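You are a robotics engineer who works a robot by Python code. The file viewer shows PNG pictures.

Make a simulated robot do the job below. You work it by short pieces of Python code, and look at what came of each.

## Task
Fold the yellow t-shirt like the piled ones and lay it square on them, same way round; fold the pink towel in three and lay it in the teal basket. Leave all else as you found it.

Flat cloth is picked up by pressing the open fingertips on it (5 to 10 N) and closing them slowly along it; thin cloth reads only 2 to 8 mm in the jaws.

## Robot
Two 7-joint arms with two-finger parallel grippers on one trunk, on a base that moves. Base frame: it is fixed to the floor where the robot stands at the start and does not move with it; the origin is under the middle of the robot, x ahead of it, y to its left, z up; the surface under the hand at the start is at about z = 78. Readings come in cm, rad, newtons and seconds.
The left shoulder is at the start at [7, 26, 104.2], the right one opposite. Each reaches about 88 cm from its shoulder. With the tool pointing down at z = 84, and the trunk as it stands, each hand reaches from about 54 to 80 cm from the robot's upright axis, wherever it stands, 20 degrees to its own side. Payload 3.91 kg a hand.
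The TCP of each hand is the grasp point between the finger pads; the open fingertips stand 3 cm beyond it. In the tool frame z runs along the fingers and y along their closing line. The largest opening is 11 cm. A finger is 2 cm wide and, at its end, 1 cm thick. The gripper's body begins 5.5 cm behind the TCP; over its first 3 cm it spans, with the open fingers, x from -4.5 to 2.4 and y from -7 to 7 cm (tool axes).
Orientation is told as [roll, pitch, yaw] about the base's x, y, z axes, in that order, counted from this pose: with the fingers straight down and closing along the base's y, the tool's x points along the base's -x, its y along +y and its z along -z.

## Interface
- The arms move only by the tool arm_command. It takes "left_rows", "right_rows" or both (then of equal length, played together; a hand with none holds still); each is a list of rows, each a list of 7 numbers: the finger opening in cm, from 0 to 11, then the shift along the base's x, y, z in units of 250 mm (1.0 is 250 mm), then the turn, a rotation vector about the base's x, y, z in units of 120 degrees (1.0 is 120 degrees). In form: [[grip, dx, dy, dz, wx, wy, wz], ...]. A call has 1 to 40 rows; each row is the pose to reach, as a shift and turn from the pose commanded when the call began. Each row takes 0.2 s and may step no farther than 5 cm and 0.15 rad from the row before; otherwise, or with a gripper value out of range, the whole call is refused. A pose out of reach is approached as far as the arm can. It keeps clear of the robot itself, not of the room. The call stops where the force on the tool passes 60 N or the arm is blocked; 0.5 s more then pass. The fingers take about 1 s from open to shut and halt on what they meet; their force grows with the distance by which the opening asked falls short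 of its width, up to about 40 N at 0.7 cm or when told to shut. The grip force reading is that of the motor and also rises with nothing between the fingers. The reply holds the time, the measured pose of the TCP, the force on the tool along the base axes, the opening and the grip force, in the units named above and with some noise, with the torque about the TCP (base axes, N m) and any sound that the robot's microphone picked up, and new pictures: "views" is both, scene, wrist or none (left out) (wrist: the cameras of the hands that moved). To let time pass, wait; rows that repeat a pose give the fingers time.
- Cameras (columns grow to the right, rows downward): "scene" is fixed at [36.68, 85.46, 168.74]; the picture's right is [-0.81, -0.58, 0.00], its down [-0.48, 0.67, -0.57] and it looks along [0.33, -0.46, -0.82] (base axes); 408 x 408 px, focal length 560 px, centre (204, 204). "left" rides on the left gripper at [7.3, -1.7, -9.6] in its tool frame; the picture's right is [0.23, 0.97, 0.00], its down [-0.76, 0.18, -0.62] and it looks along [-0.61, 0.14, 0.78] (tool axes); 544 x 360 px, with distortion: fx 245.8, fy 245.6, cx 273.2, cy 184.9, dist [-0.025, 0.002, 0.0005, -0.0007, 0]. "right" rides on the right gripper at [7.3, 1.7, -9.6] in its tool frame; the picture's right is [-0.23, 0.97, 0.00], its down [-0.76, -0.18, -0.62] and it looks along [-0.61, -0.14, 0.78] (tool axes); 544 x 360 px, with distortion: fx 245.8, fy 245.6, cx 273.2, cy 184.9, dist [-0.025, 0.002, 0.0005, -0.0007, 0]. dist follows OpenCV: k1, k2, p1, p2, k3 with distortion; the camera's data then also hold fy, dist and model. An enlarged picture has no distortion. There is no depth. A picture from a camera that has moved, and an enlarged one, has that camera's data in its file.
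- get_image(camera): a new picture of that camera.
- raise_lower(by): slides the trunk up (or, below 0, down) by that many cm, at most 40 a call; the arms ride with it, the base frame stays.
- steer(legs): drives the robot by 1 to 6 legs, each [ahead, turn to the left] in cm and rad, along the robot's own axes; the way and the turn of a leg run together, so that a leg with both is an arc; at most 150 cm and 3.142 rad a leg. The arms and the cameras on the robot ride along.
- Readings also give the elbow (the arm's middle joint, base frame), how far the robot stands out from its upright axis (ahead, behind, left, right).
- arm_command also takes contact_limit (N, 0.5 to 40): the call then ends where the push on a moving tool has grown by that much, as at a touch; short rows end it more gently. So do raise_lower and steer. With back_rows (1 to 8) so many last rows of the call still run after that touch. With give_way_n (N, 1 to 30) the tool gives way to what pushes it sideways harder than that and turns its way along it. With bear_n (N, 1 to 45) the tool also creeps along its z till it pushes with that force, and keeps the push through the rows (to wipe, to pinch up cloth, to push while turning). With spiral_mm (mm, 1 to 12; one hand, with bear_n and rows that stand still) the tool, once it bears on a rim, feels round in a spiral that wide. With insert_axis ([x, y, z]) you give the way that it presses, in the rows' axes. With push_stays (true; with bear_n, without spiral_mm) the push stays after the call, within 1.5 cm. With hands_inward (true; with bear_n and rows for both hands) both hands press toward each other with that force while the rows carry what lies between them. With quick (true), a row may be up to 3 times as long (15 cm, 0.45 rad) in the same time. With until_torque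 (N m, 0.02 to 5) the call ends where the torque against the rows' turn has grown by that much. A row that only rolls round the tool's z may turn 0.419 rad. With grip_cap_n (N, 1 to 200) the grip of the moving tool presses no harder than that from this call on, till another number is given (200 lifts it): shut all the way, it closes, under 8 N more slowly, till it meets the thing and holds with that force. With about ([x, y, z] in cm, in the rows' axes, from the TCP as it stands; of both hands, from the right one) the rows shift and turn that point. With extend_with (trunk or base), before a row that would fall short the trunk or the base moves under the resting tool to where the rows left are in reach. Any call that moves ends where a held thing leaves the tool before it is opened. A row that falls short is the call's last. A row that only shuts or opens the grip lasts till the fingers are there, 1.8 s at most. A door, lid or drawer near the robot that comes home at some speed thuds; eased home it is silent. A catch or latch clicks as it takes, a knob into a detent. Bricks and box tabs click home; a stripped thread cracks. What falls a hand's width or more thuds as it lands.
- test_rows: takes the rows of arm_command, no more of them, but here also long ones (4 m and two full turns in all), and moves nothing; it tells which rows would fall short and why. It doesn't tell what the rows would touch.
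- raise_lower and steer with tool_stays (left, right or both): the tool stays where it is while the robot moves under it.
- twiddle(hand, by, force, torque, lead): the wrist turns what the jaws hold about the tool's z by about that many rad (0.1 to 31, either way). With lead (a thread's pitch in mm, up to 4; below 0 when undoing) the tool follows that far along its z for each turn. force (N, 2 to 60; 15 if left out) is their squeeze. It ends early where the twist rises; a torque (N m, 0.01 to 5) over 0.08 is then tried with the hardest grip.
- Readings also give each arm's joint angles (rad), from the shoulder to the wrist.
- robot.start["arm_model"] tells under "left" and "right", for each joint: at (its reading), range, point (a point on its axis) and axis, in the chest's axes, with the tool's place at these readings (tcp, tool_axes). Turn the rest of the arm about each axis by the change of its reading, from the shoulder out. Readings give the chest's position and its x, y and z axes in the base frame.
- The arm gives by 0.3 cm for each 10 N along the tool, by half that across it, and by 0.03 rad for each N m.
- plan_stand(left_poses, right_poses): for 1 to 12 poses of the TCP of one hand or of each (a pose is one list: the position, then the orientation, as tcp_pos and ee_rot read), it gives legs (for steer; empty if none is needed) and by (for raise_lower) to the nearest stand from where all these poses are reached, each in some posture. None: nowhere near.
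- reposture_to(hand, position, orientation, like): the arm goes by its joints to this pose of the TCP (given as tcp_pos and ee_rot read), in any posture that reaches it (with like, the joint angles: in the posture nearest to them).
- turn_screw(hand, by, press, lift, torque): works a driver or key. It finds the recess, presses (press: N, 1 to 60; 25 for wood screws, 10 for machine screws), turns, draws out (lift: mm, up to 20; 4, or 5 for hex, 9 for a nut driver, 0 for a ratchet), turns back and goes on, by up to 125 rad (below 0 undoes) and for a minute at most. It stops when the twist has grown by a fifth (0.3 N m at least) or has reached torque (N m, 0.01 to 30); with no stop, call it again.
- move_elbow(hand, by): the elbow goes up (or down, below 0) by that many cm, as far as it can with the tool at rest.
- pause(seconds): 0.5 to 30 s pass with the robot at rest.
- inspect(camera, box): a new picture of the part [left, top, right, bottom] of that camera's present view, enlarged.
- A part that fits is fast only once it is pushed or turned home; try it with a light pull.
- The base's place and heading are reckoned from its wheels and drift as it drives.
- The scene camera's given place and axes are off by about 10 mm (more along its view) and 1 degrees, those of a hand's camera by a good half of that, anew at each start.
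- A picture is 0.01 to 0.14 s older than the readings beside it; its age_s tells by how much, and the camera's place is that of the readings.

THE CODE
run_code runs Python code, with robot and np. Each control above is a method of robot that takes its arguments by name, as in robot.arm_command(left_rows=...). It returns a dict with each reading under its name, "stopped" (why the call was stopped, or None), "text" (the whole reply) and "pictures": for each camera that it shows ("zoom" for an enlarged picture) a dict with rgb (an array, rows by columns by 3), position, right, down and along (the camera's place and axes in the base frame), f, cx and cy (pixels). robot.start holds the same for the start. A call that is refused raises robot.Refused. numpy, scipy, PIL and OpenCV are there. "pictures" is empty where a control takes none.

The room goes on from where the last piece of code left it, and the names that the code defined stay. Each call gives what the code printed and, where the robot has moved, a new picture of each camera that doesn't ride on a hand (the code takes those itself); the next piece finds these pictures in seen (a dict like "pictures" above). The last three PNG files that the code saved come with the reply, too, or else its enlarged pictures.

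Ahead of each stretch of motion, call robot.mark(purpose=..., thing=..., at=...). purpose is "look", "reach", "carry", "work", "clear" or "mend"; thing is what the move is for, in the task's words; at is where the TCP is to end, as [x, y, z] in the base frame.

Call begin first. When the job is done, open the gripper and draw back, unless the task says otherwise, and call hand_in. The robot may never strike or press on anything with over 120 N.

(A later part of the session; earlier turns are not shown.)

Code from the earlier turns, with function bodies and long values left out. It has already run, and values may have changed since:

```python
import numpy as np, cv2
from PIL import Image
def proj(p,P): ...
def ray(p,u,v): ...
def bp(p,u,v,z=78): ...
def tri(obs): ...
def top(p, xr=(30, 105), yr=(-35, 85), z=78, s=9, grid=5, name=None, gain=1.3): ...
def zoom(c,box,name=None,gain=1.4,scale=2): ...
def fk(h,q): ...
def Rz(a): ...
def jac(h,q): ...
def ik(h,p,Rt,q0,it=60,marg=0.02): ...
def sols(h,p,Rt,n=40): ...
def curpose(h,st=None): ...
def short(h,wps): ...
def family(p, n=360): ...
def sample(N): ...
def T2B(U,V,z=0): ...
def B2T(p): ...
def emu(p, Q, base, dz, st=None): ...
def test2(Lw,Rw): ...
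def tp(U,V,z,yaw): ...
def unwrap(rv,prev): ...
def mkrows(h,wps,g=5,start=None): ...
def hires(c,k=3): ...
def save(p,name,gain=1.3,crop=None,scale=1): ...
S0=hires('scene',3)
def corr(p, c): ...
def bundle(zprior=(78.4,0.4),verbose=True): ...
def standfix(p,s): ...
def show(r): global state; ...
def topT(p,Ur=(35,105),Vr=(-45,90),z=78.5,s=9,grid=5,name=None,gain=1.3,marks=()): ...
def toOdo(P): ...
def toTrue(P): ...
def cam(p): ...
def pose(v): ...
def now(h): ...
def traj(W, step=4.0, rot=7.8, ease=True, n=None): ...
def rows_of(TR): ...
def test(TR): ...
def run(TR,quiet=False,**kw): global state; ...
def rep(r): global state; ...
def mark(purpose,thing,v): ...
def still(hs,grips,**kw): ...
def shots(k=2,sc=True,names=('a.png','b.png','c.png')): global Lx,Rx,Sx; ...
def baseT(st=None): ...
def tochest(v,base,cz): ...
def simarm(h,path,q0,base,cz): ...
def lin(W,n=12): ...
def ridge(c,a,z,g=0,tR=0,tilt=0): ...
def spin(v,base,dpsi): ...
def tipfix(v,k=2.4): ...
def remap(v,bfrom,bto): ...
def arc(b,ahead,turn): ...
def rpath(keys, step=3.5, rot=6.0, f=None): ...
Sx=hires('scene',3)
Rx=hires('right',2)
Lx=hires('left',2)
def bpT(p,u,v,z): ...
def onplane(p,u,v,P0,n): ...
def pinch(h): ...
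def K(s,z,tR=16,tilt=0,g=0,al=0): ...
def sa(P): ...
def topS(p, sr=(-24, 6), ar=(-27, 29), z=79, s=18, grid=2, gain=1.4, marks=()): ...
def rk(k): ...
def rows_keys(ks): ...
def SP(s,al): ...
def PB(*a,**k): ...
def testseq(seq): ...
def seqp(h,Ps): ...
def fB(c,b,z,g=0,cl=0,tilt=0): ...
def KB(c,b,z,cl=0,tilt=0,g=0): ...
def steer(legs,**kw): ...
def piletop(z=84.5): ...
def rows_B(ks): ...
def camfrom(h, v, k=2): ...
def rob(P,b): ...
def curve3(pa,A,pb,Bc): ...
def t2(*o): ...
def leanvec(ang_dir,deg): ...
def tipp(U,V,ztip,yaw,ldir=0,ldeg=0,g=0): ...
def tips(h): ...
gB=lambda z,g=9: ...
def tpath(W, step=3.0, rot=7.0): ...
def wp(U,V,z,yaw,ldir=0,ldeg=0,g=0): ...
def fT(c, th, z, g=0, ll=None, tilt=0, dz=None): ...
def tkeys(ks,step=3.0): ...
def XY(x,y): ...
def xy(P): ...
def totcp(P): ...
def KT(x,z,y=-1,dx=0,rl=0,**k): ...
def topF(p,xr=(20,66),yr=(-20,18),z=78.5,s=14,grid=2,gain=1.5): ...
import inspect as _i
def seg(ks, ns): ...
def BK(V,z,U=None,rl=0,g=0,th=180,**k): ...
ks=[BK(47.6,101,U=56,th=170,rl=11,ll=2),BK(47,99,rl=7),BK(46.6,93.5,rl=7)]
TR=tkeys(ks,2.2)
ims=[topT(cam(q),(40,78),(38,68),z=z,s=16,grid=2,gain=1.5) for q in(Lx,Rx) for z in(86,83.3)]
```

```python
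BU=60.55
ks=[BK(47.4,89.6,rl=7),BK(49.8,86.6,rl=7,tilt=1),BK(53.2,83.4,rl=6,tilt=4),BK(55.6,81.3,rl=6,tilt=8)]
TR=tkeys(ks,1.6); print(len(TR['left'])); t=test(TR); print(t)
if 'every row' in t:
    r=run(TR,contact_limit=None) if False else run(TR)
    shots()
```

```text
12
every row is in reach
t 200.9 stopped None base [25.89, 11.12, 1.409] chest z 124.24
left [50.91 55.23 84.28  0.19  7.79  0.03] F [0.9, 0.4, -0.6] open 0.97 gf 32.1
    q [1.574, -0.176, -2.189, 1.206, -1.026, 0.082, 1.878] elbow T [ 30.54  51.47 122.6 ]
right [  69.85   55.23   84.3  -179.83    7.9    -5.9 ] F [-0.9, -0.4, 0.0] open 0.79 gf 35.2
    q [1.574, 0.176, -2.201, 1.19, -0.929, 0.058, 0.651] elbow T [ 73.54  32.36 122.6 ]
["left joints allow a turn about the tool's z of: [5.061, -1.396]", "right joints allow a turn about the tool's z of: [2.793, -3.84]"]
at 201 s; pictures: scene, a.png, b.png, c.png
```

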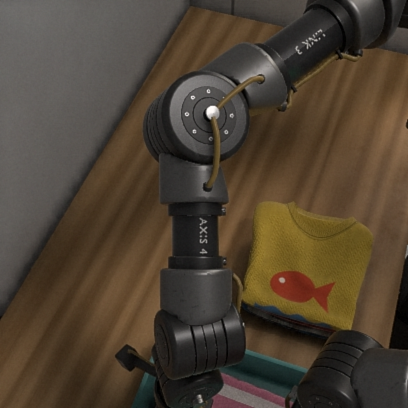

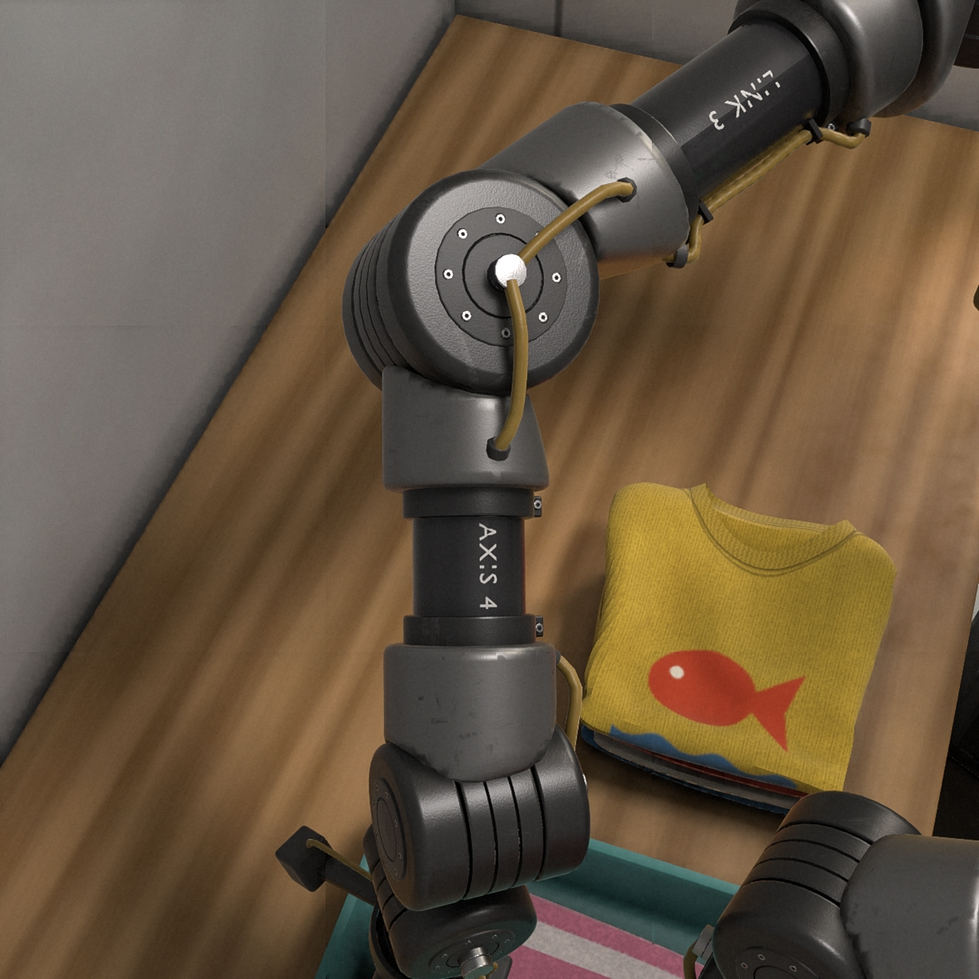

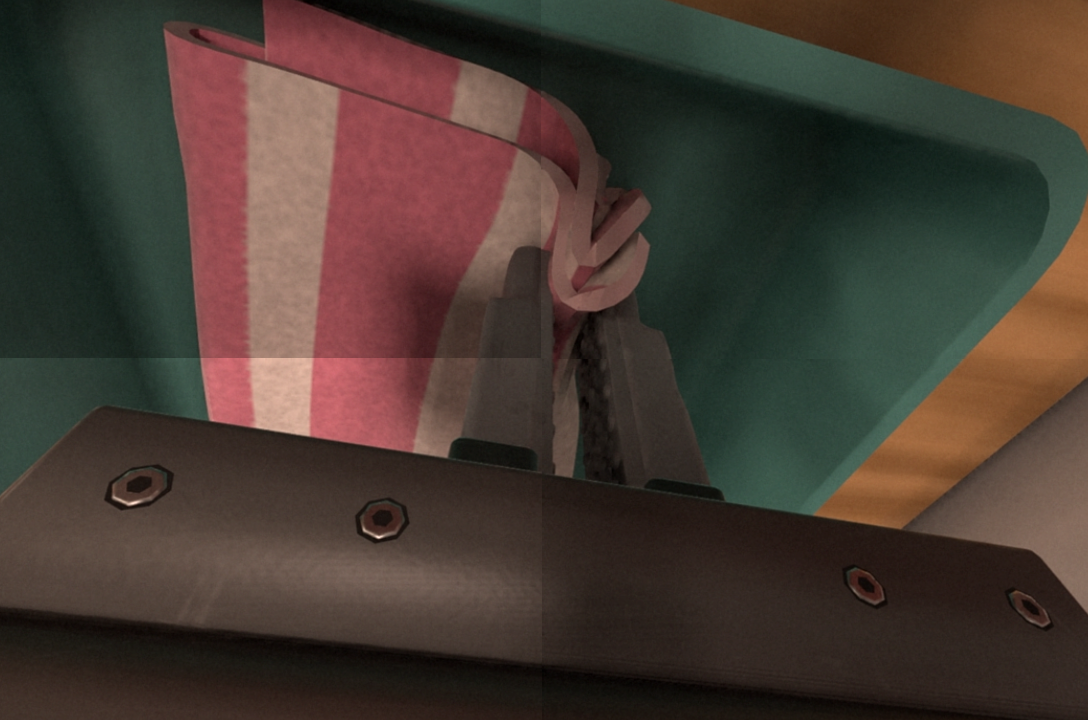

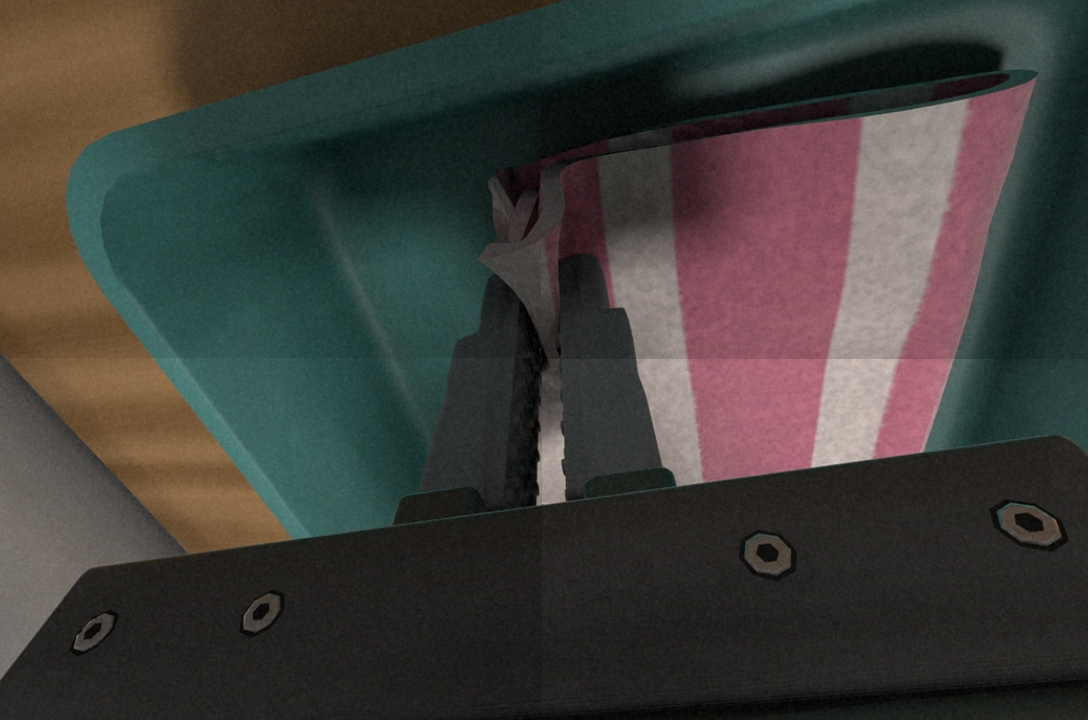

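```python
ims=[topT(cam(q),(42,78),(40,68),z=79.7,s=20,grid=2,gain=1.5) for q in(Lx,Rx,Sx)]
Image.fromarray(np.hstack(ims)).save('a.png')
print(B2T(cam(Lx)['position']),B2T(cam(Rx)['position']),tips('left'),tips('right'))
```

```text
[44.3  52.02 93.19] [75.63 52.25 93.45] [50.91 55.64 81.31] [70.15 55.64 81.34]
at 201 s; pictures: a.png
```

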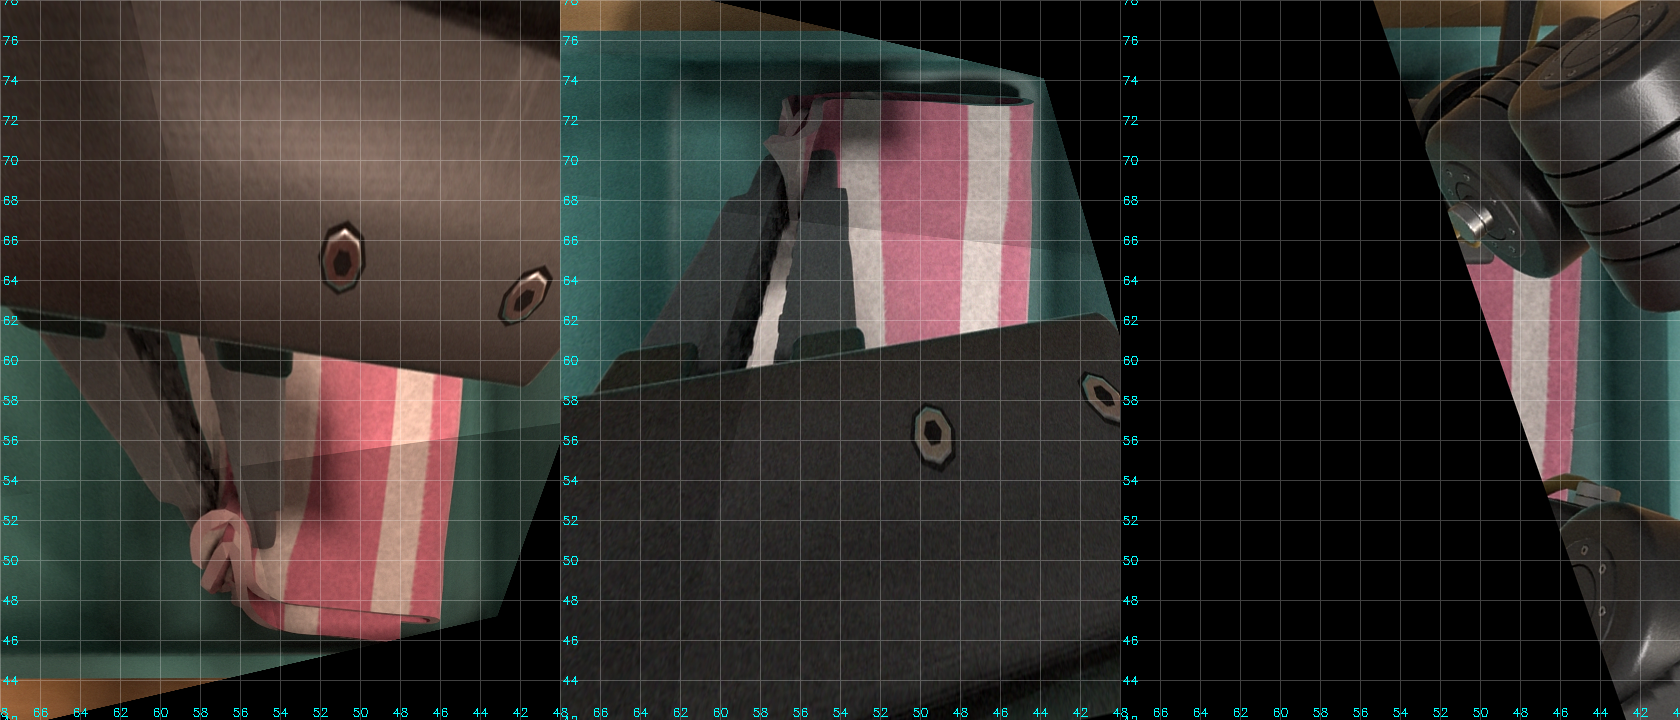

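```python
ks=[BK(55.6,81.3,rl=6,tilt=8),BK(55.6,81.3,rl=6,tilt=8,g=3.6),BK(56.0,81.3,rl=6,tilt=8,g=3.6),BK(57.8,81.4,rl=6,tilt=8,g=3.6)]
T1=seg(ks,[1,2,3]); t=test(T1); print(t)
if 'every row' in t:
    mark('clear','pink towel',totcp(ks[-1])['left'])
    r=run(T1)
    shots()
```

```text
every row is in reach
t 202.6 stopped None base [25.89, 11.12, 1.409] chest z 124.27
left [50.94 57.4  84.33  0.18  8.19  0.2 ] F [0.1, 0.0, -0.8] open 3.56 gf 0.1
    q [1.546, -0.166, -2.155, 1.112, -1.065, 0.084, 1.78] elbow T [ 30.26  51.55 121.7 ]
right [  69.79   57.34   84.3  -179.83    7.9    -5.9 ] F [-0.1, -0.1, -0.3] open 3.6 gf 0.0
    q [1.557, 0.117, -2.211, 1.056, -0.93, 0.124, 0.604] elbow T [ 71.66  33.42 121.9 ]
["left joints allow a turn about the tool's z of: [5.061, -1.571]", "right joints allow a turn about the tool's z of: [6.109, -3.84]"]
at 203 s; pictures: scene, a.png, b.png, c.png
```

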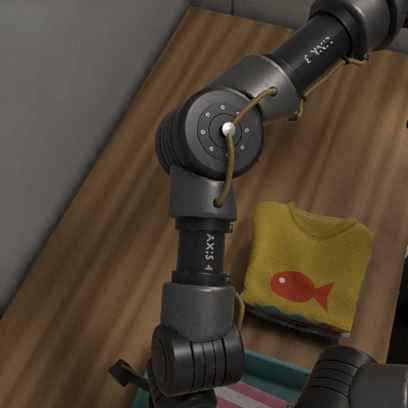

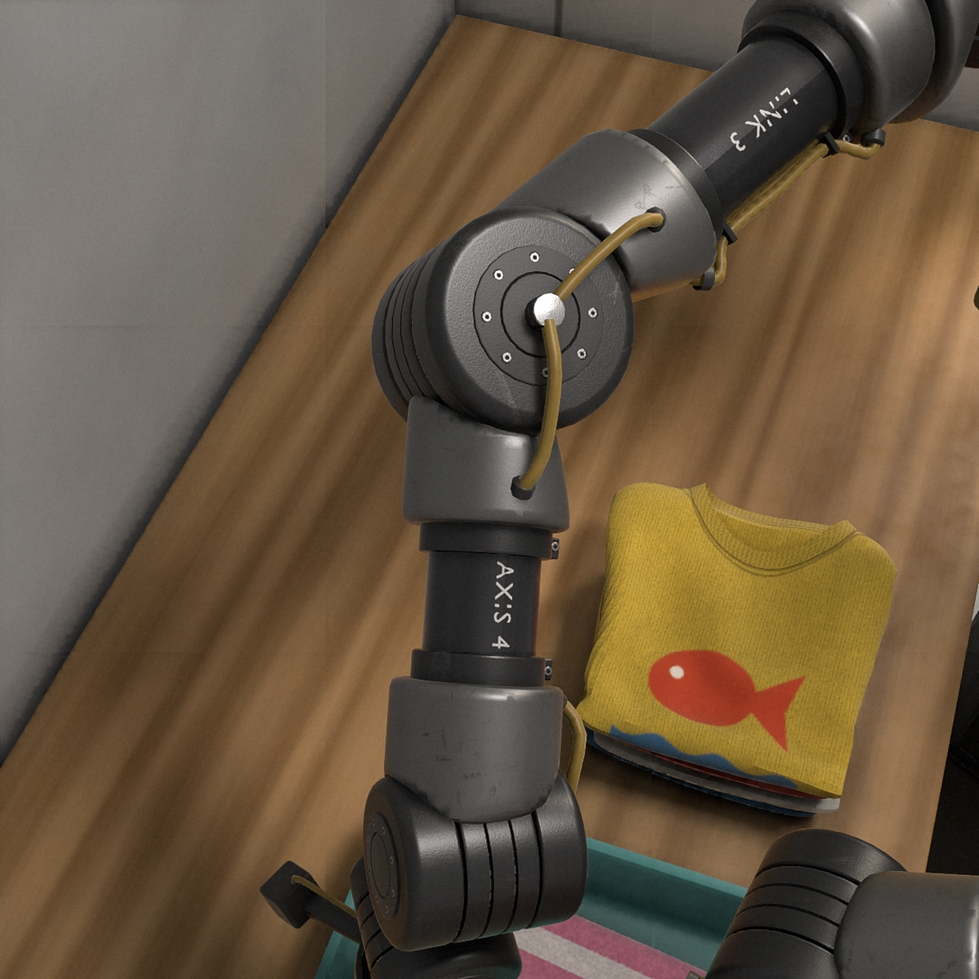

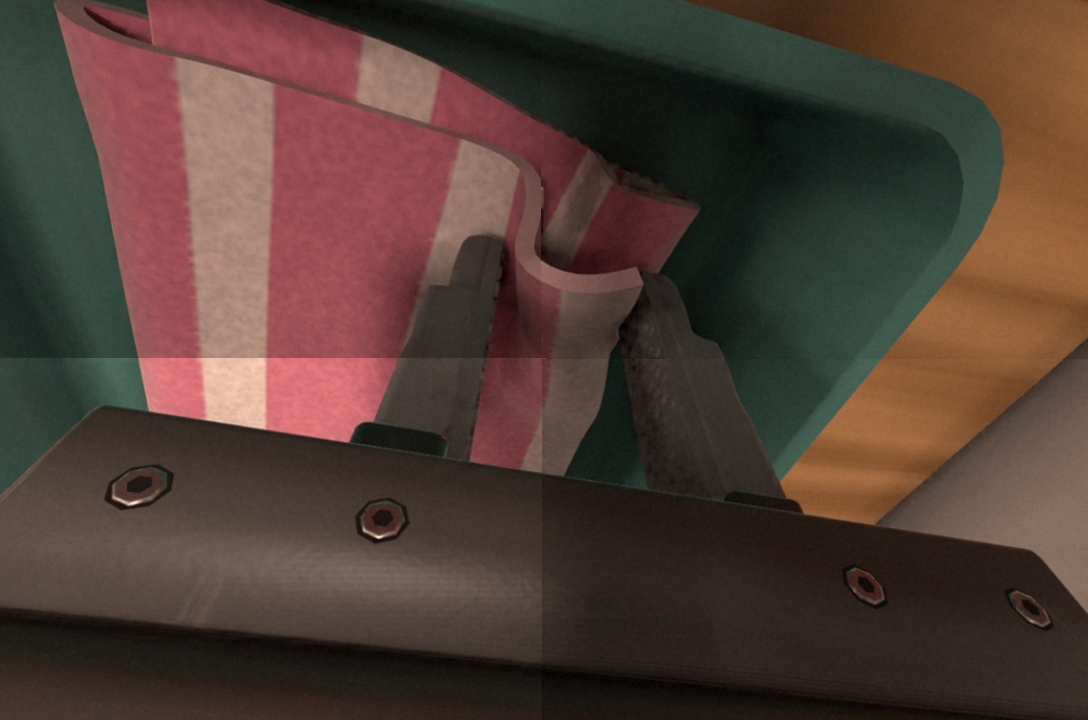

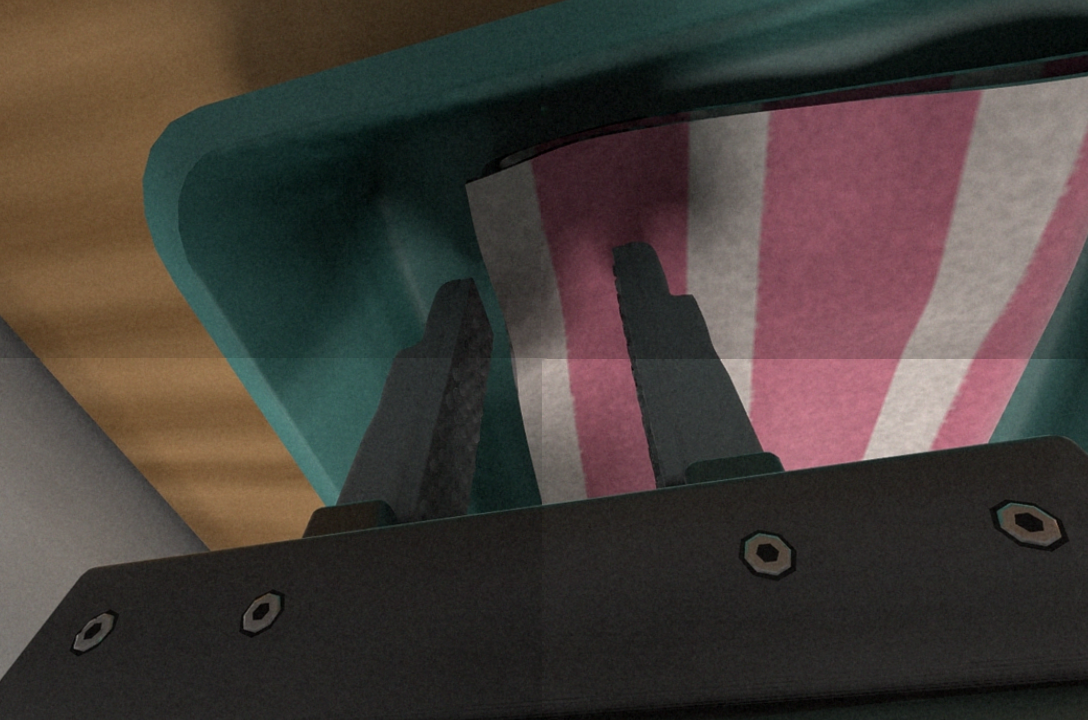

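```python
ks=[BK(58.4,81.8,rl=6,tilt=8,g=4.5),BK(58.4,85,rl=6,tilt=8,g=4.5),BK(57,91,rl=6,tilt=5,g=6),BK(52.5,100,rl=6,tilt=0,g=8)]
ks[0]['right'][1]=57.8;ks[1]['right'][1]=57.6
TR=tkeys(ks,2.4); t=test(TR); print(len(TR['left']),t); print(TR['left'][:5].round(1))
if 'every row' in t:
    mark('clear','pink towel',totcp(ks[-1])['left'])
    r=run(TR)
    shots()
```

```text
11 every row is in reach
[[50.9 58.  85.  -0.   8.  -0.   4.5]
 [50.9 58.  87.1 -0.   8.  -0.   4.5]
 [50.9 57.9 89.2 -0.   7.8 -0.   4.6]
 [50.9 57.5 91.3 -0.   6.7 -0.   5.2]
 [50.9 56.9 93.3 -0.   5.4 -0.   5.8]]
t 205.5 stopped None base [25.89, 11.12, 1.409] chest z 124.2
left [ 50.88  52.41 103.01  -0.21   0.4   -0.29] F [0.0, 0.4, -0.6] open 7.88 gf 0.0
    q [1.894, -0.079, -1.929, 1.408, -1.239, 0.368, 1.923] elbow T [ 27.26  52.   135.  ]
right [  69.88   52.56  102.99 -180.34    0.13   -6.42] F [-0.2, -0.5, -0.2] open 7.88 gf 0.0
    q [1.92, 0.209, -2.112, 1.353, -1.26, 0.342, 0.675] elbow T [ 73.76  30.22 135.5 ]
["left joints allow a turn about the tool's z of: [5.236, -1.047]", "right joints allow a turn about the tool's z of: [2.269, -3.84]"]
at 206 s; pictures: scene, a.png, b.png, c.png
```

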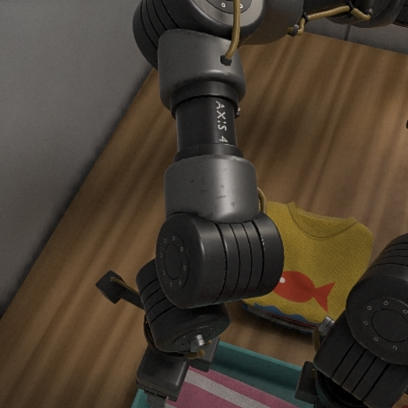

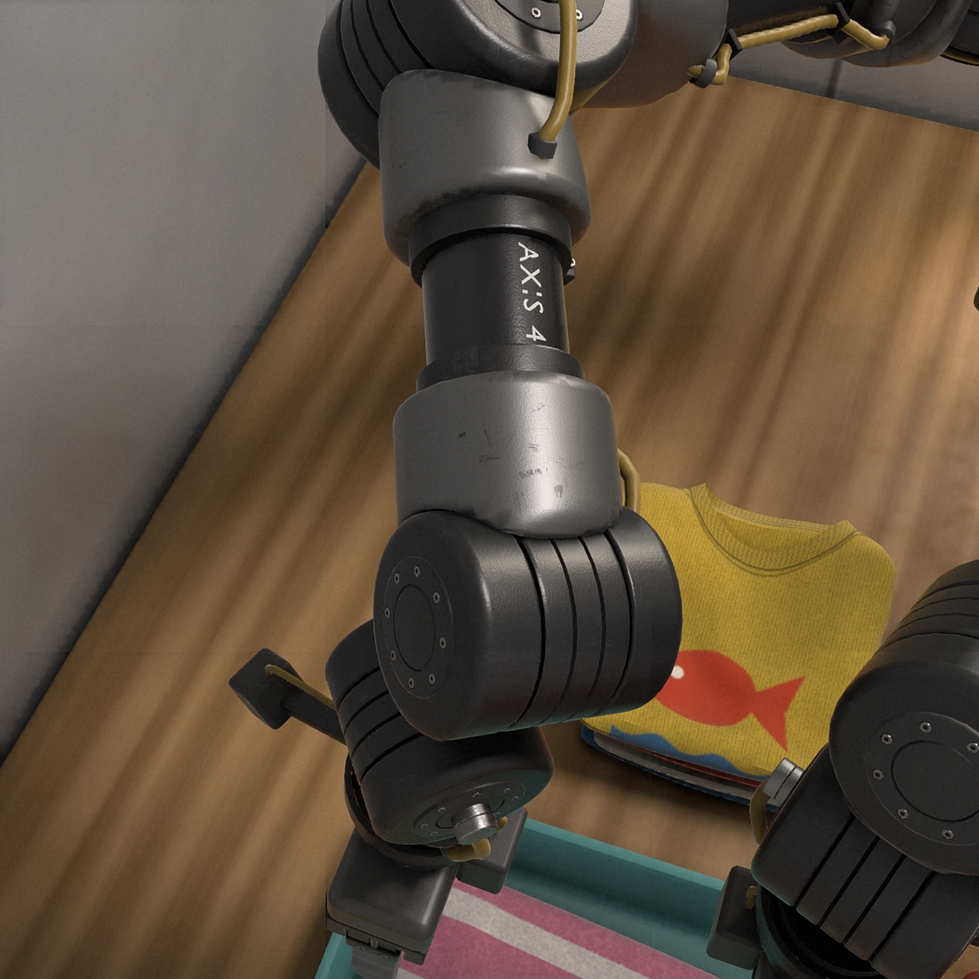

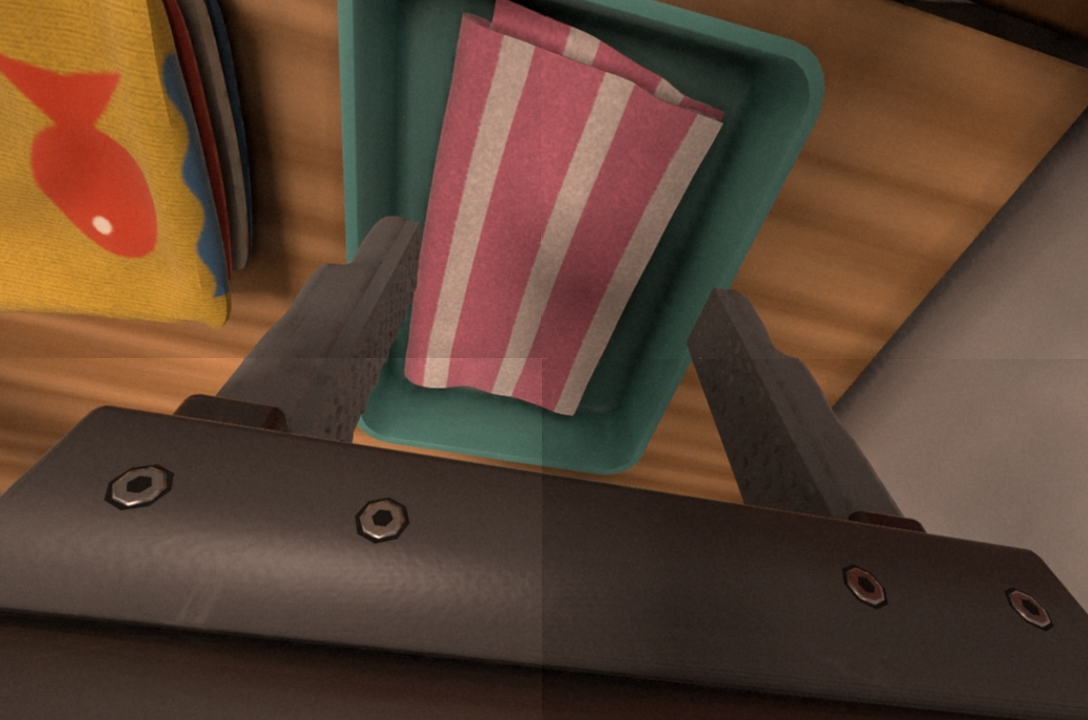

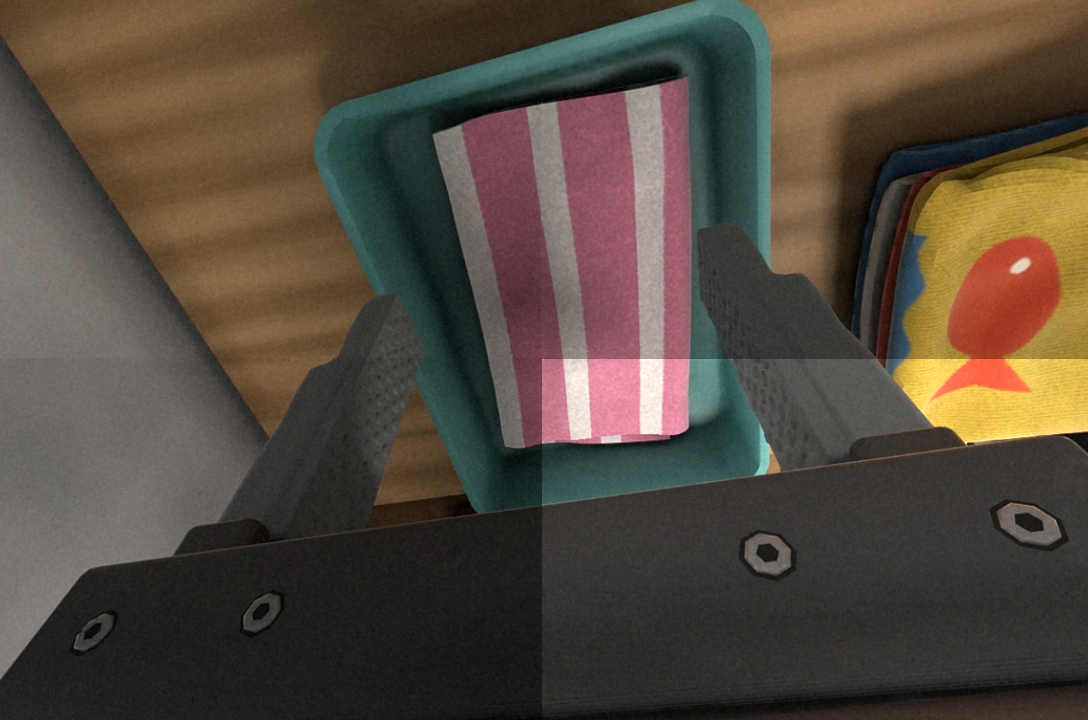

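```python
ims=[topT(cam(q),(42,78),(40,68),z=79.7,s=18,grid=2,gain=1.4) for q in(Lx,Rx)]
Image.fromarray(np.hstack(ims)).save('a.png')
zoom('left',[215,0,375,90],'b.png')
a=topT(cam(S0),(42,78),(6,50),z=86,s=14,grid=2);b=topT(cam(Sx),(42,78),(6,50),z=86,s=14,grid=2)
Image.fromarray(np.hstack([a,b])).save('c.png')
```

```text
at 206 s; pictures: a.png, b.png, c.png
```

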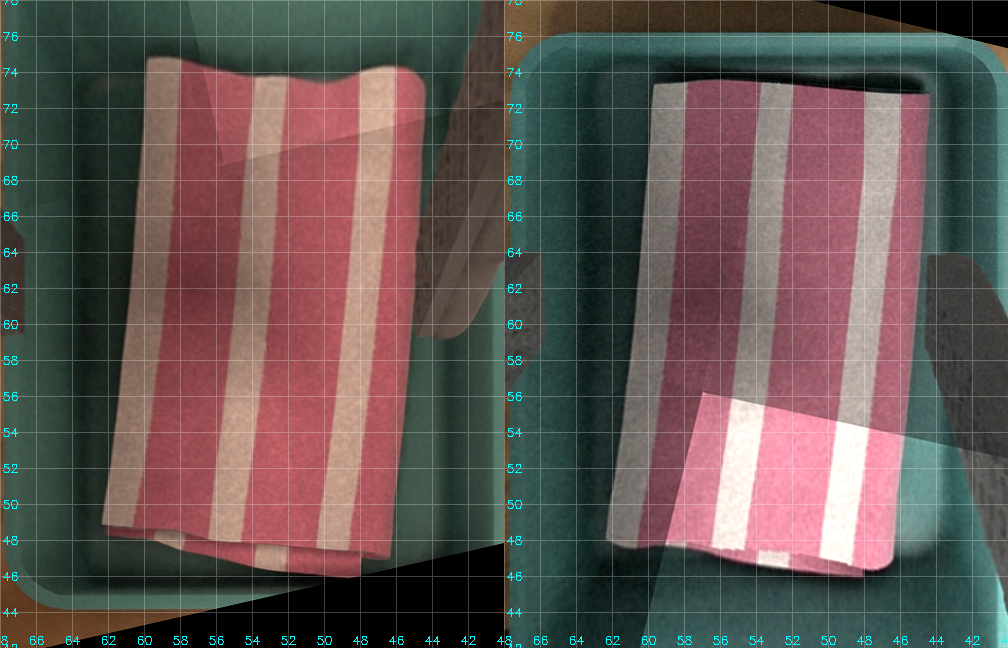

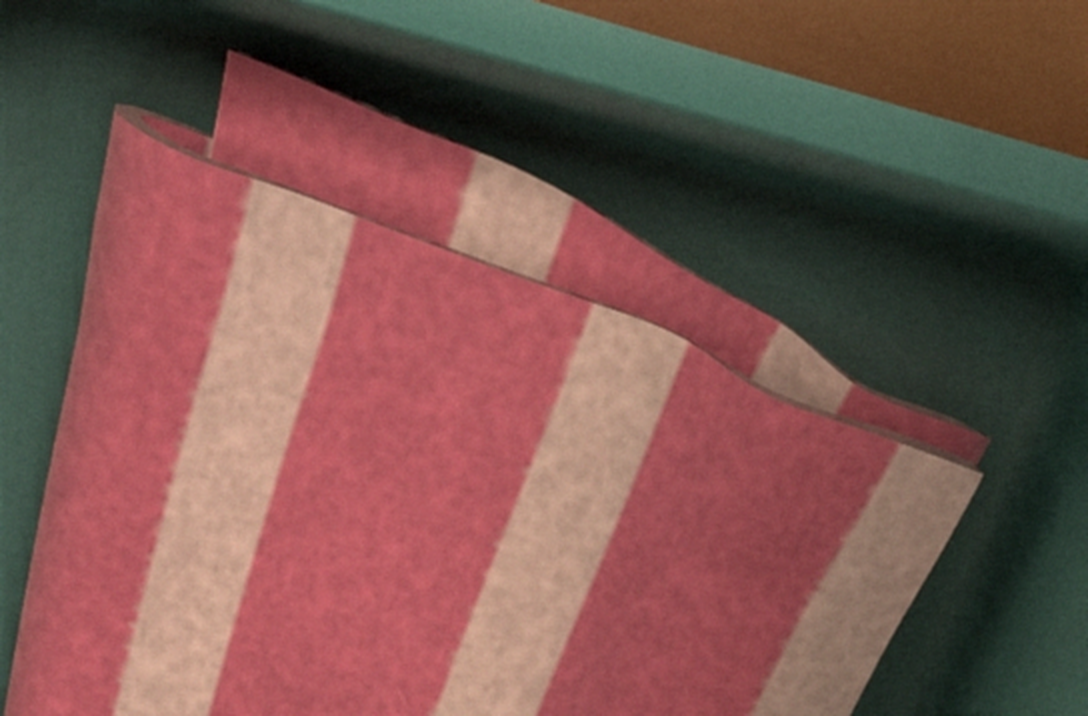

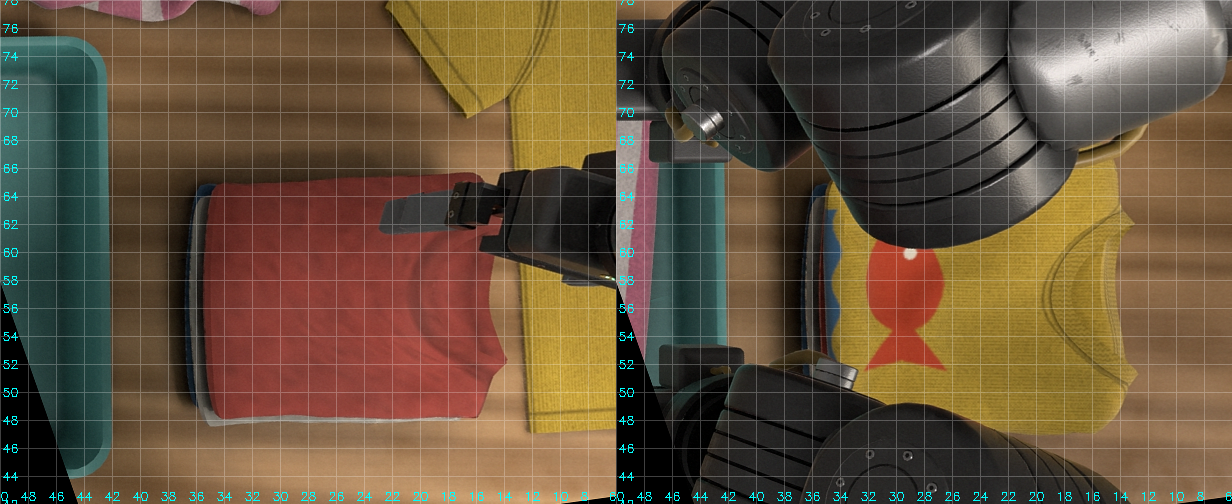

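Request:
hand_in()

```text
Handed in.
```

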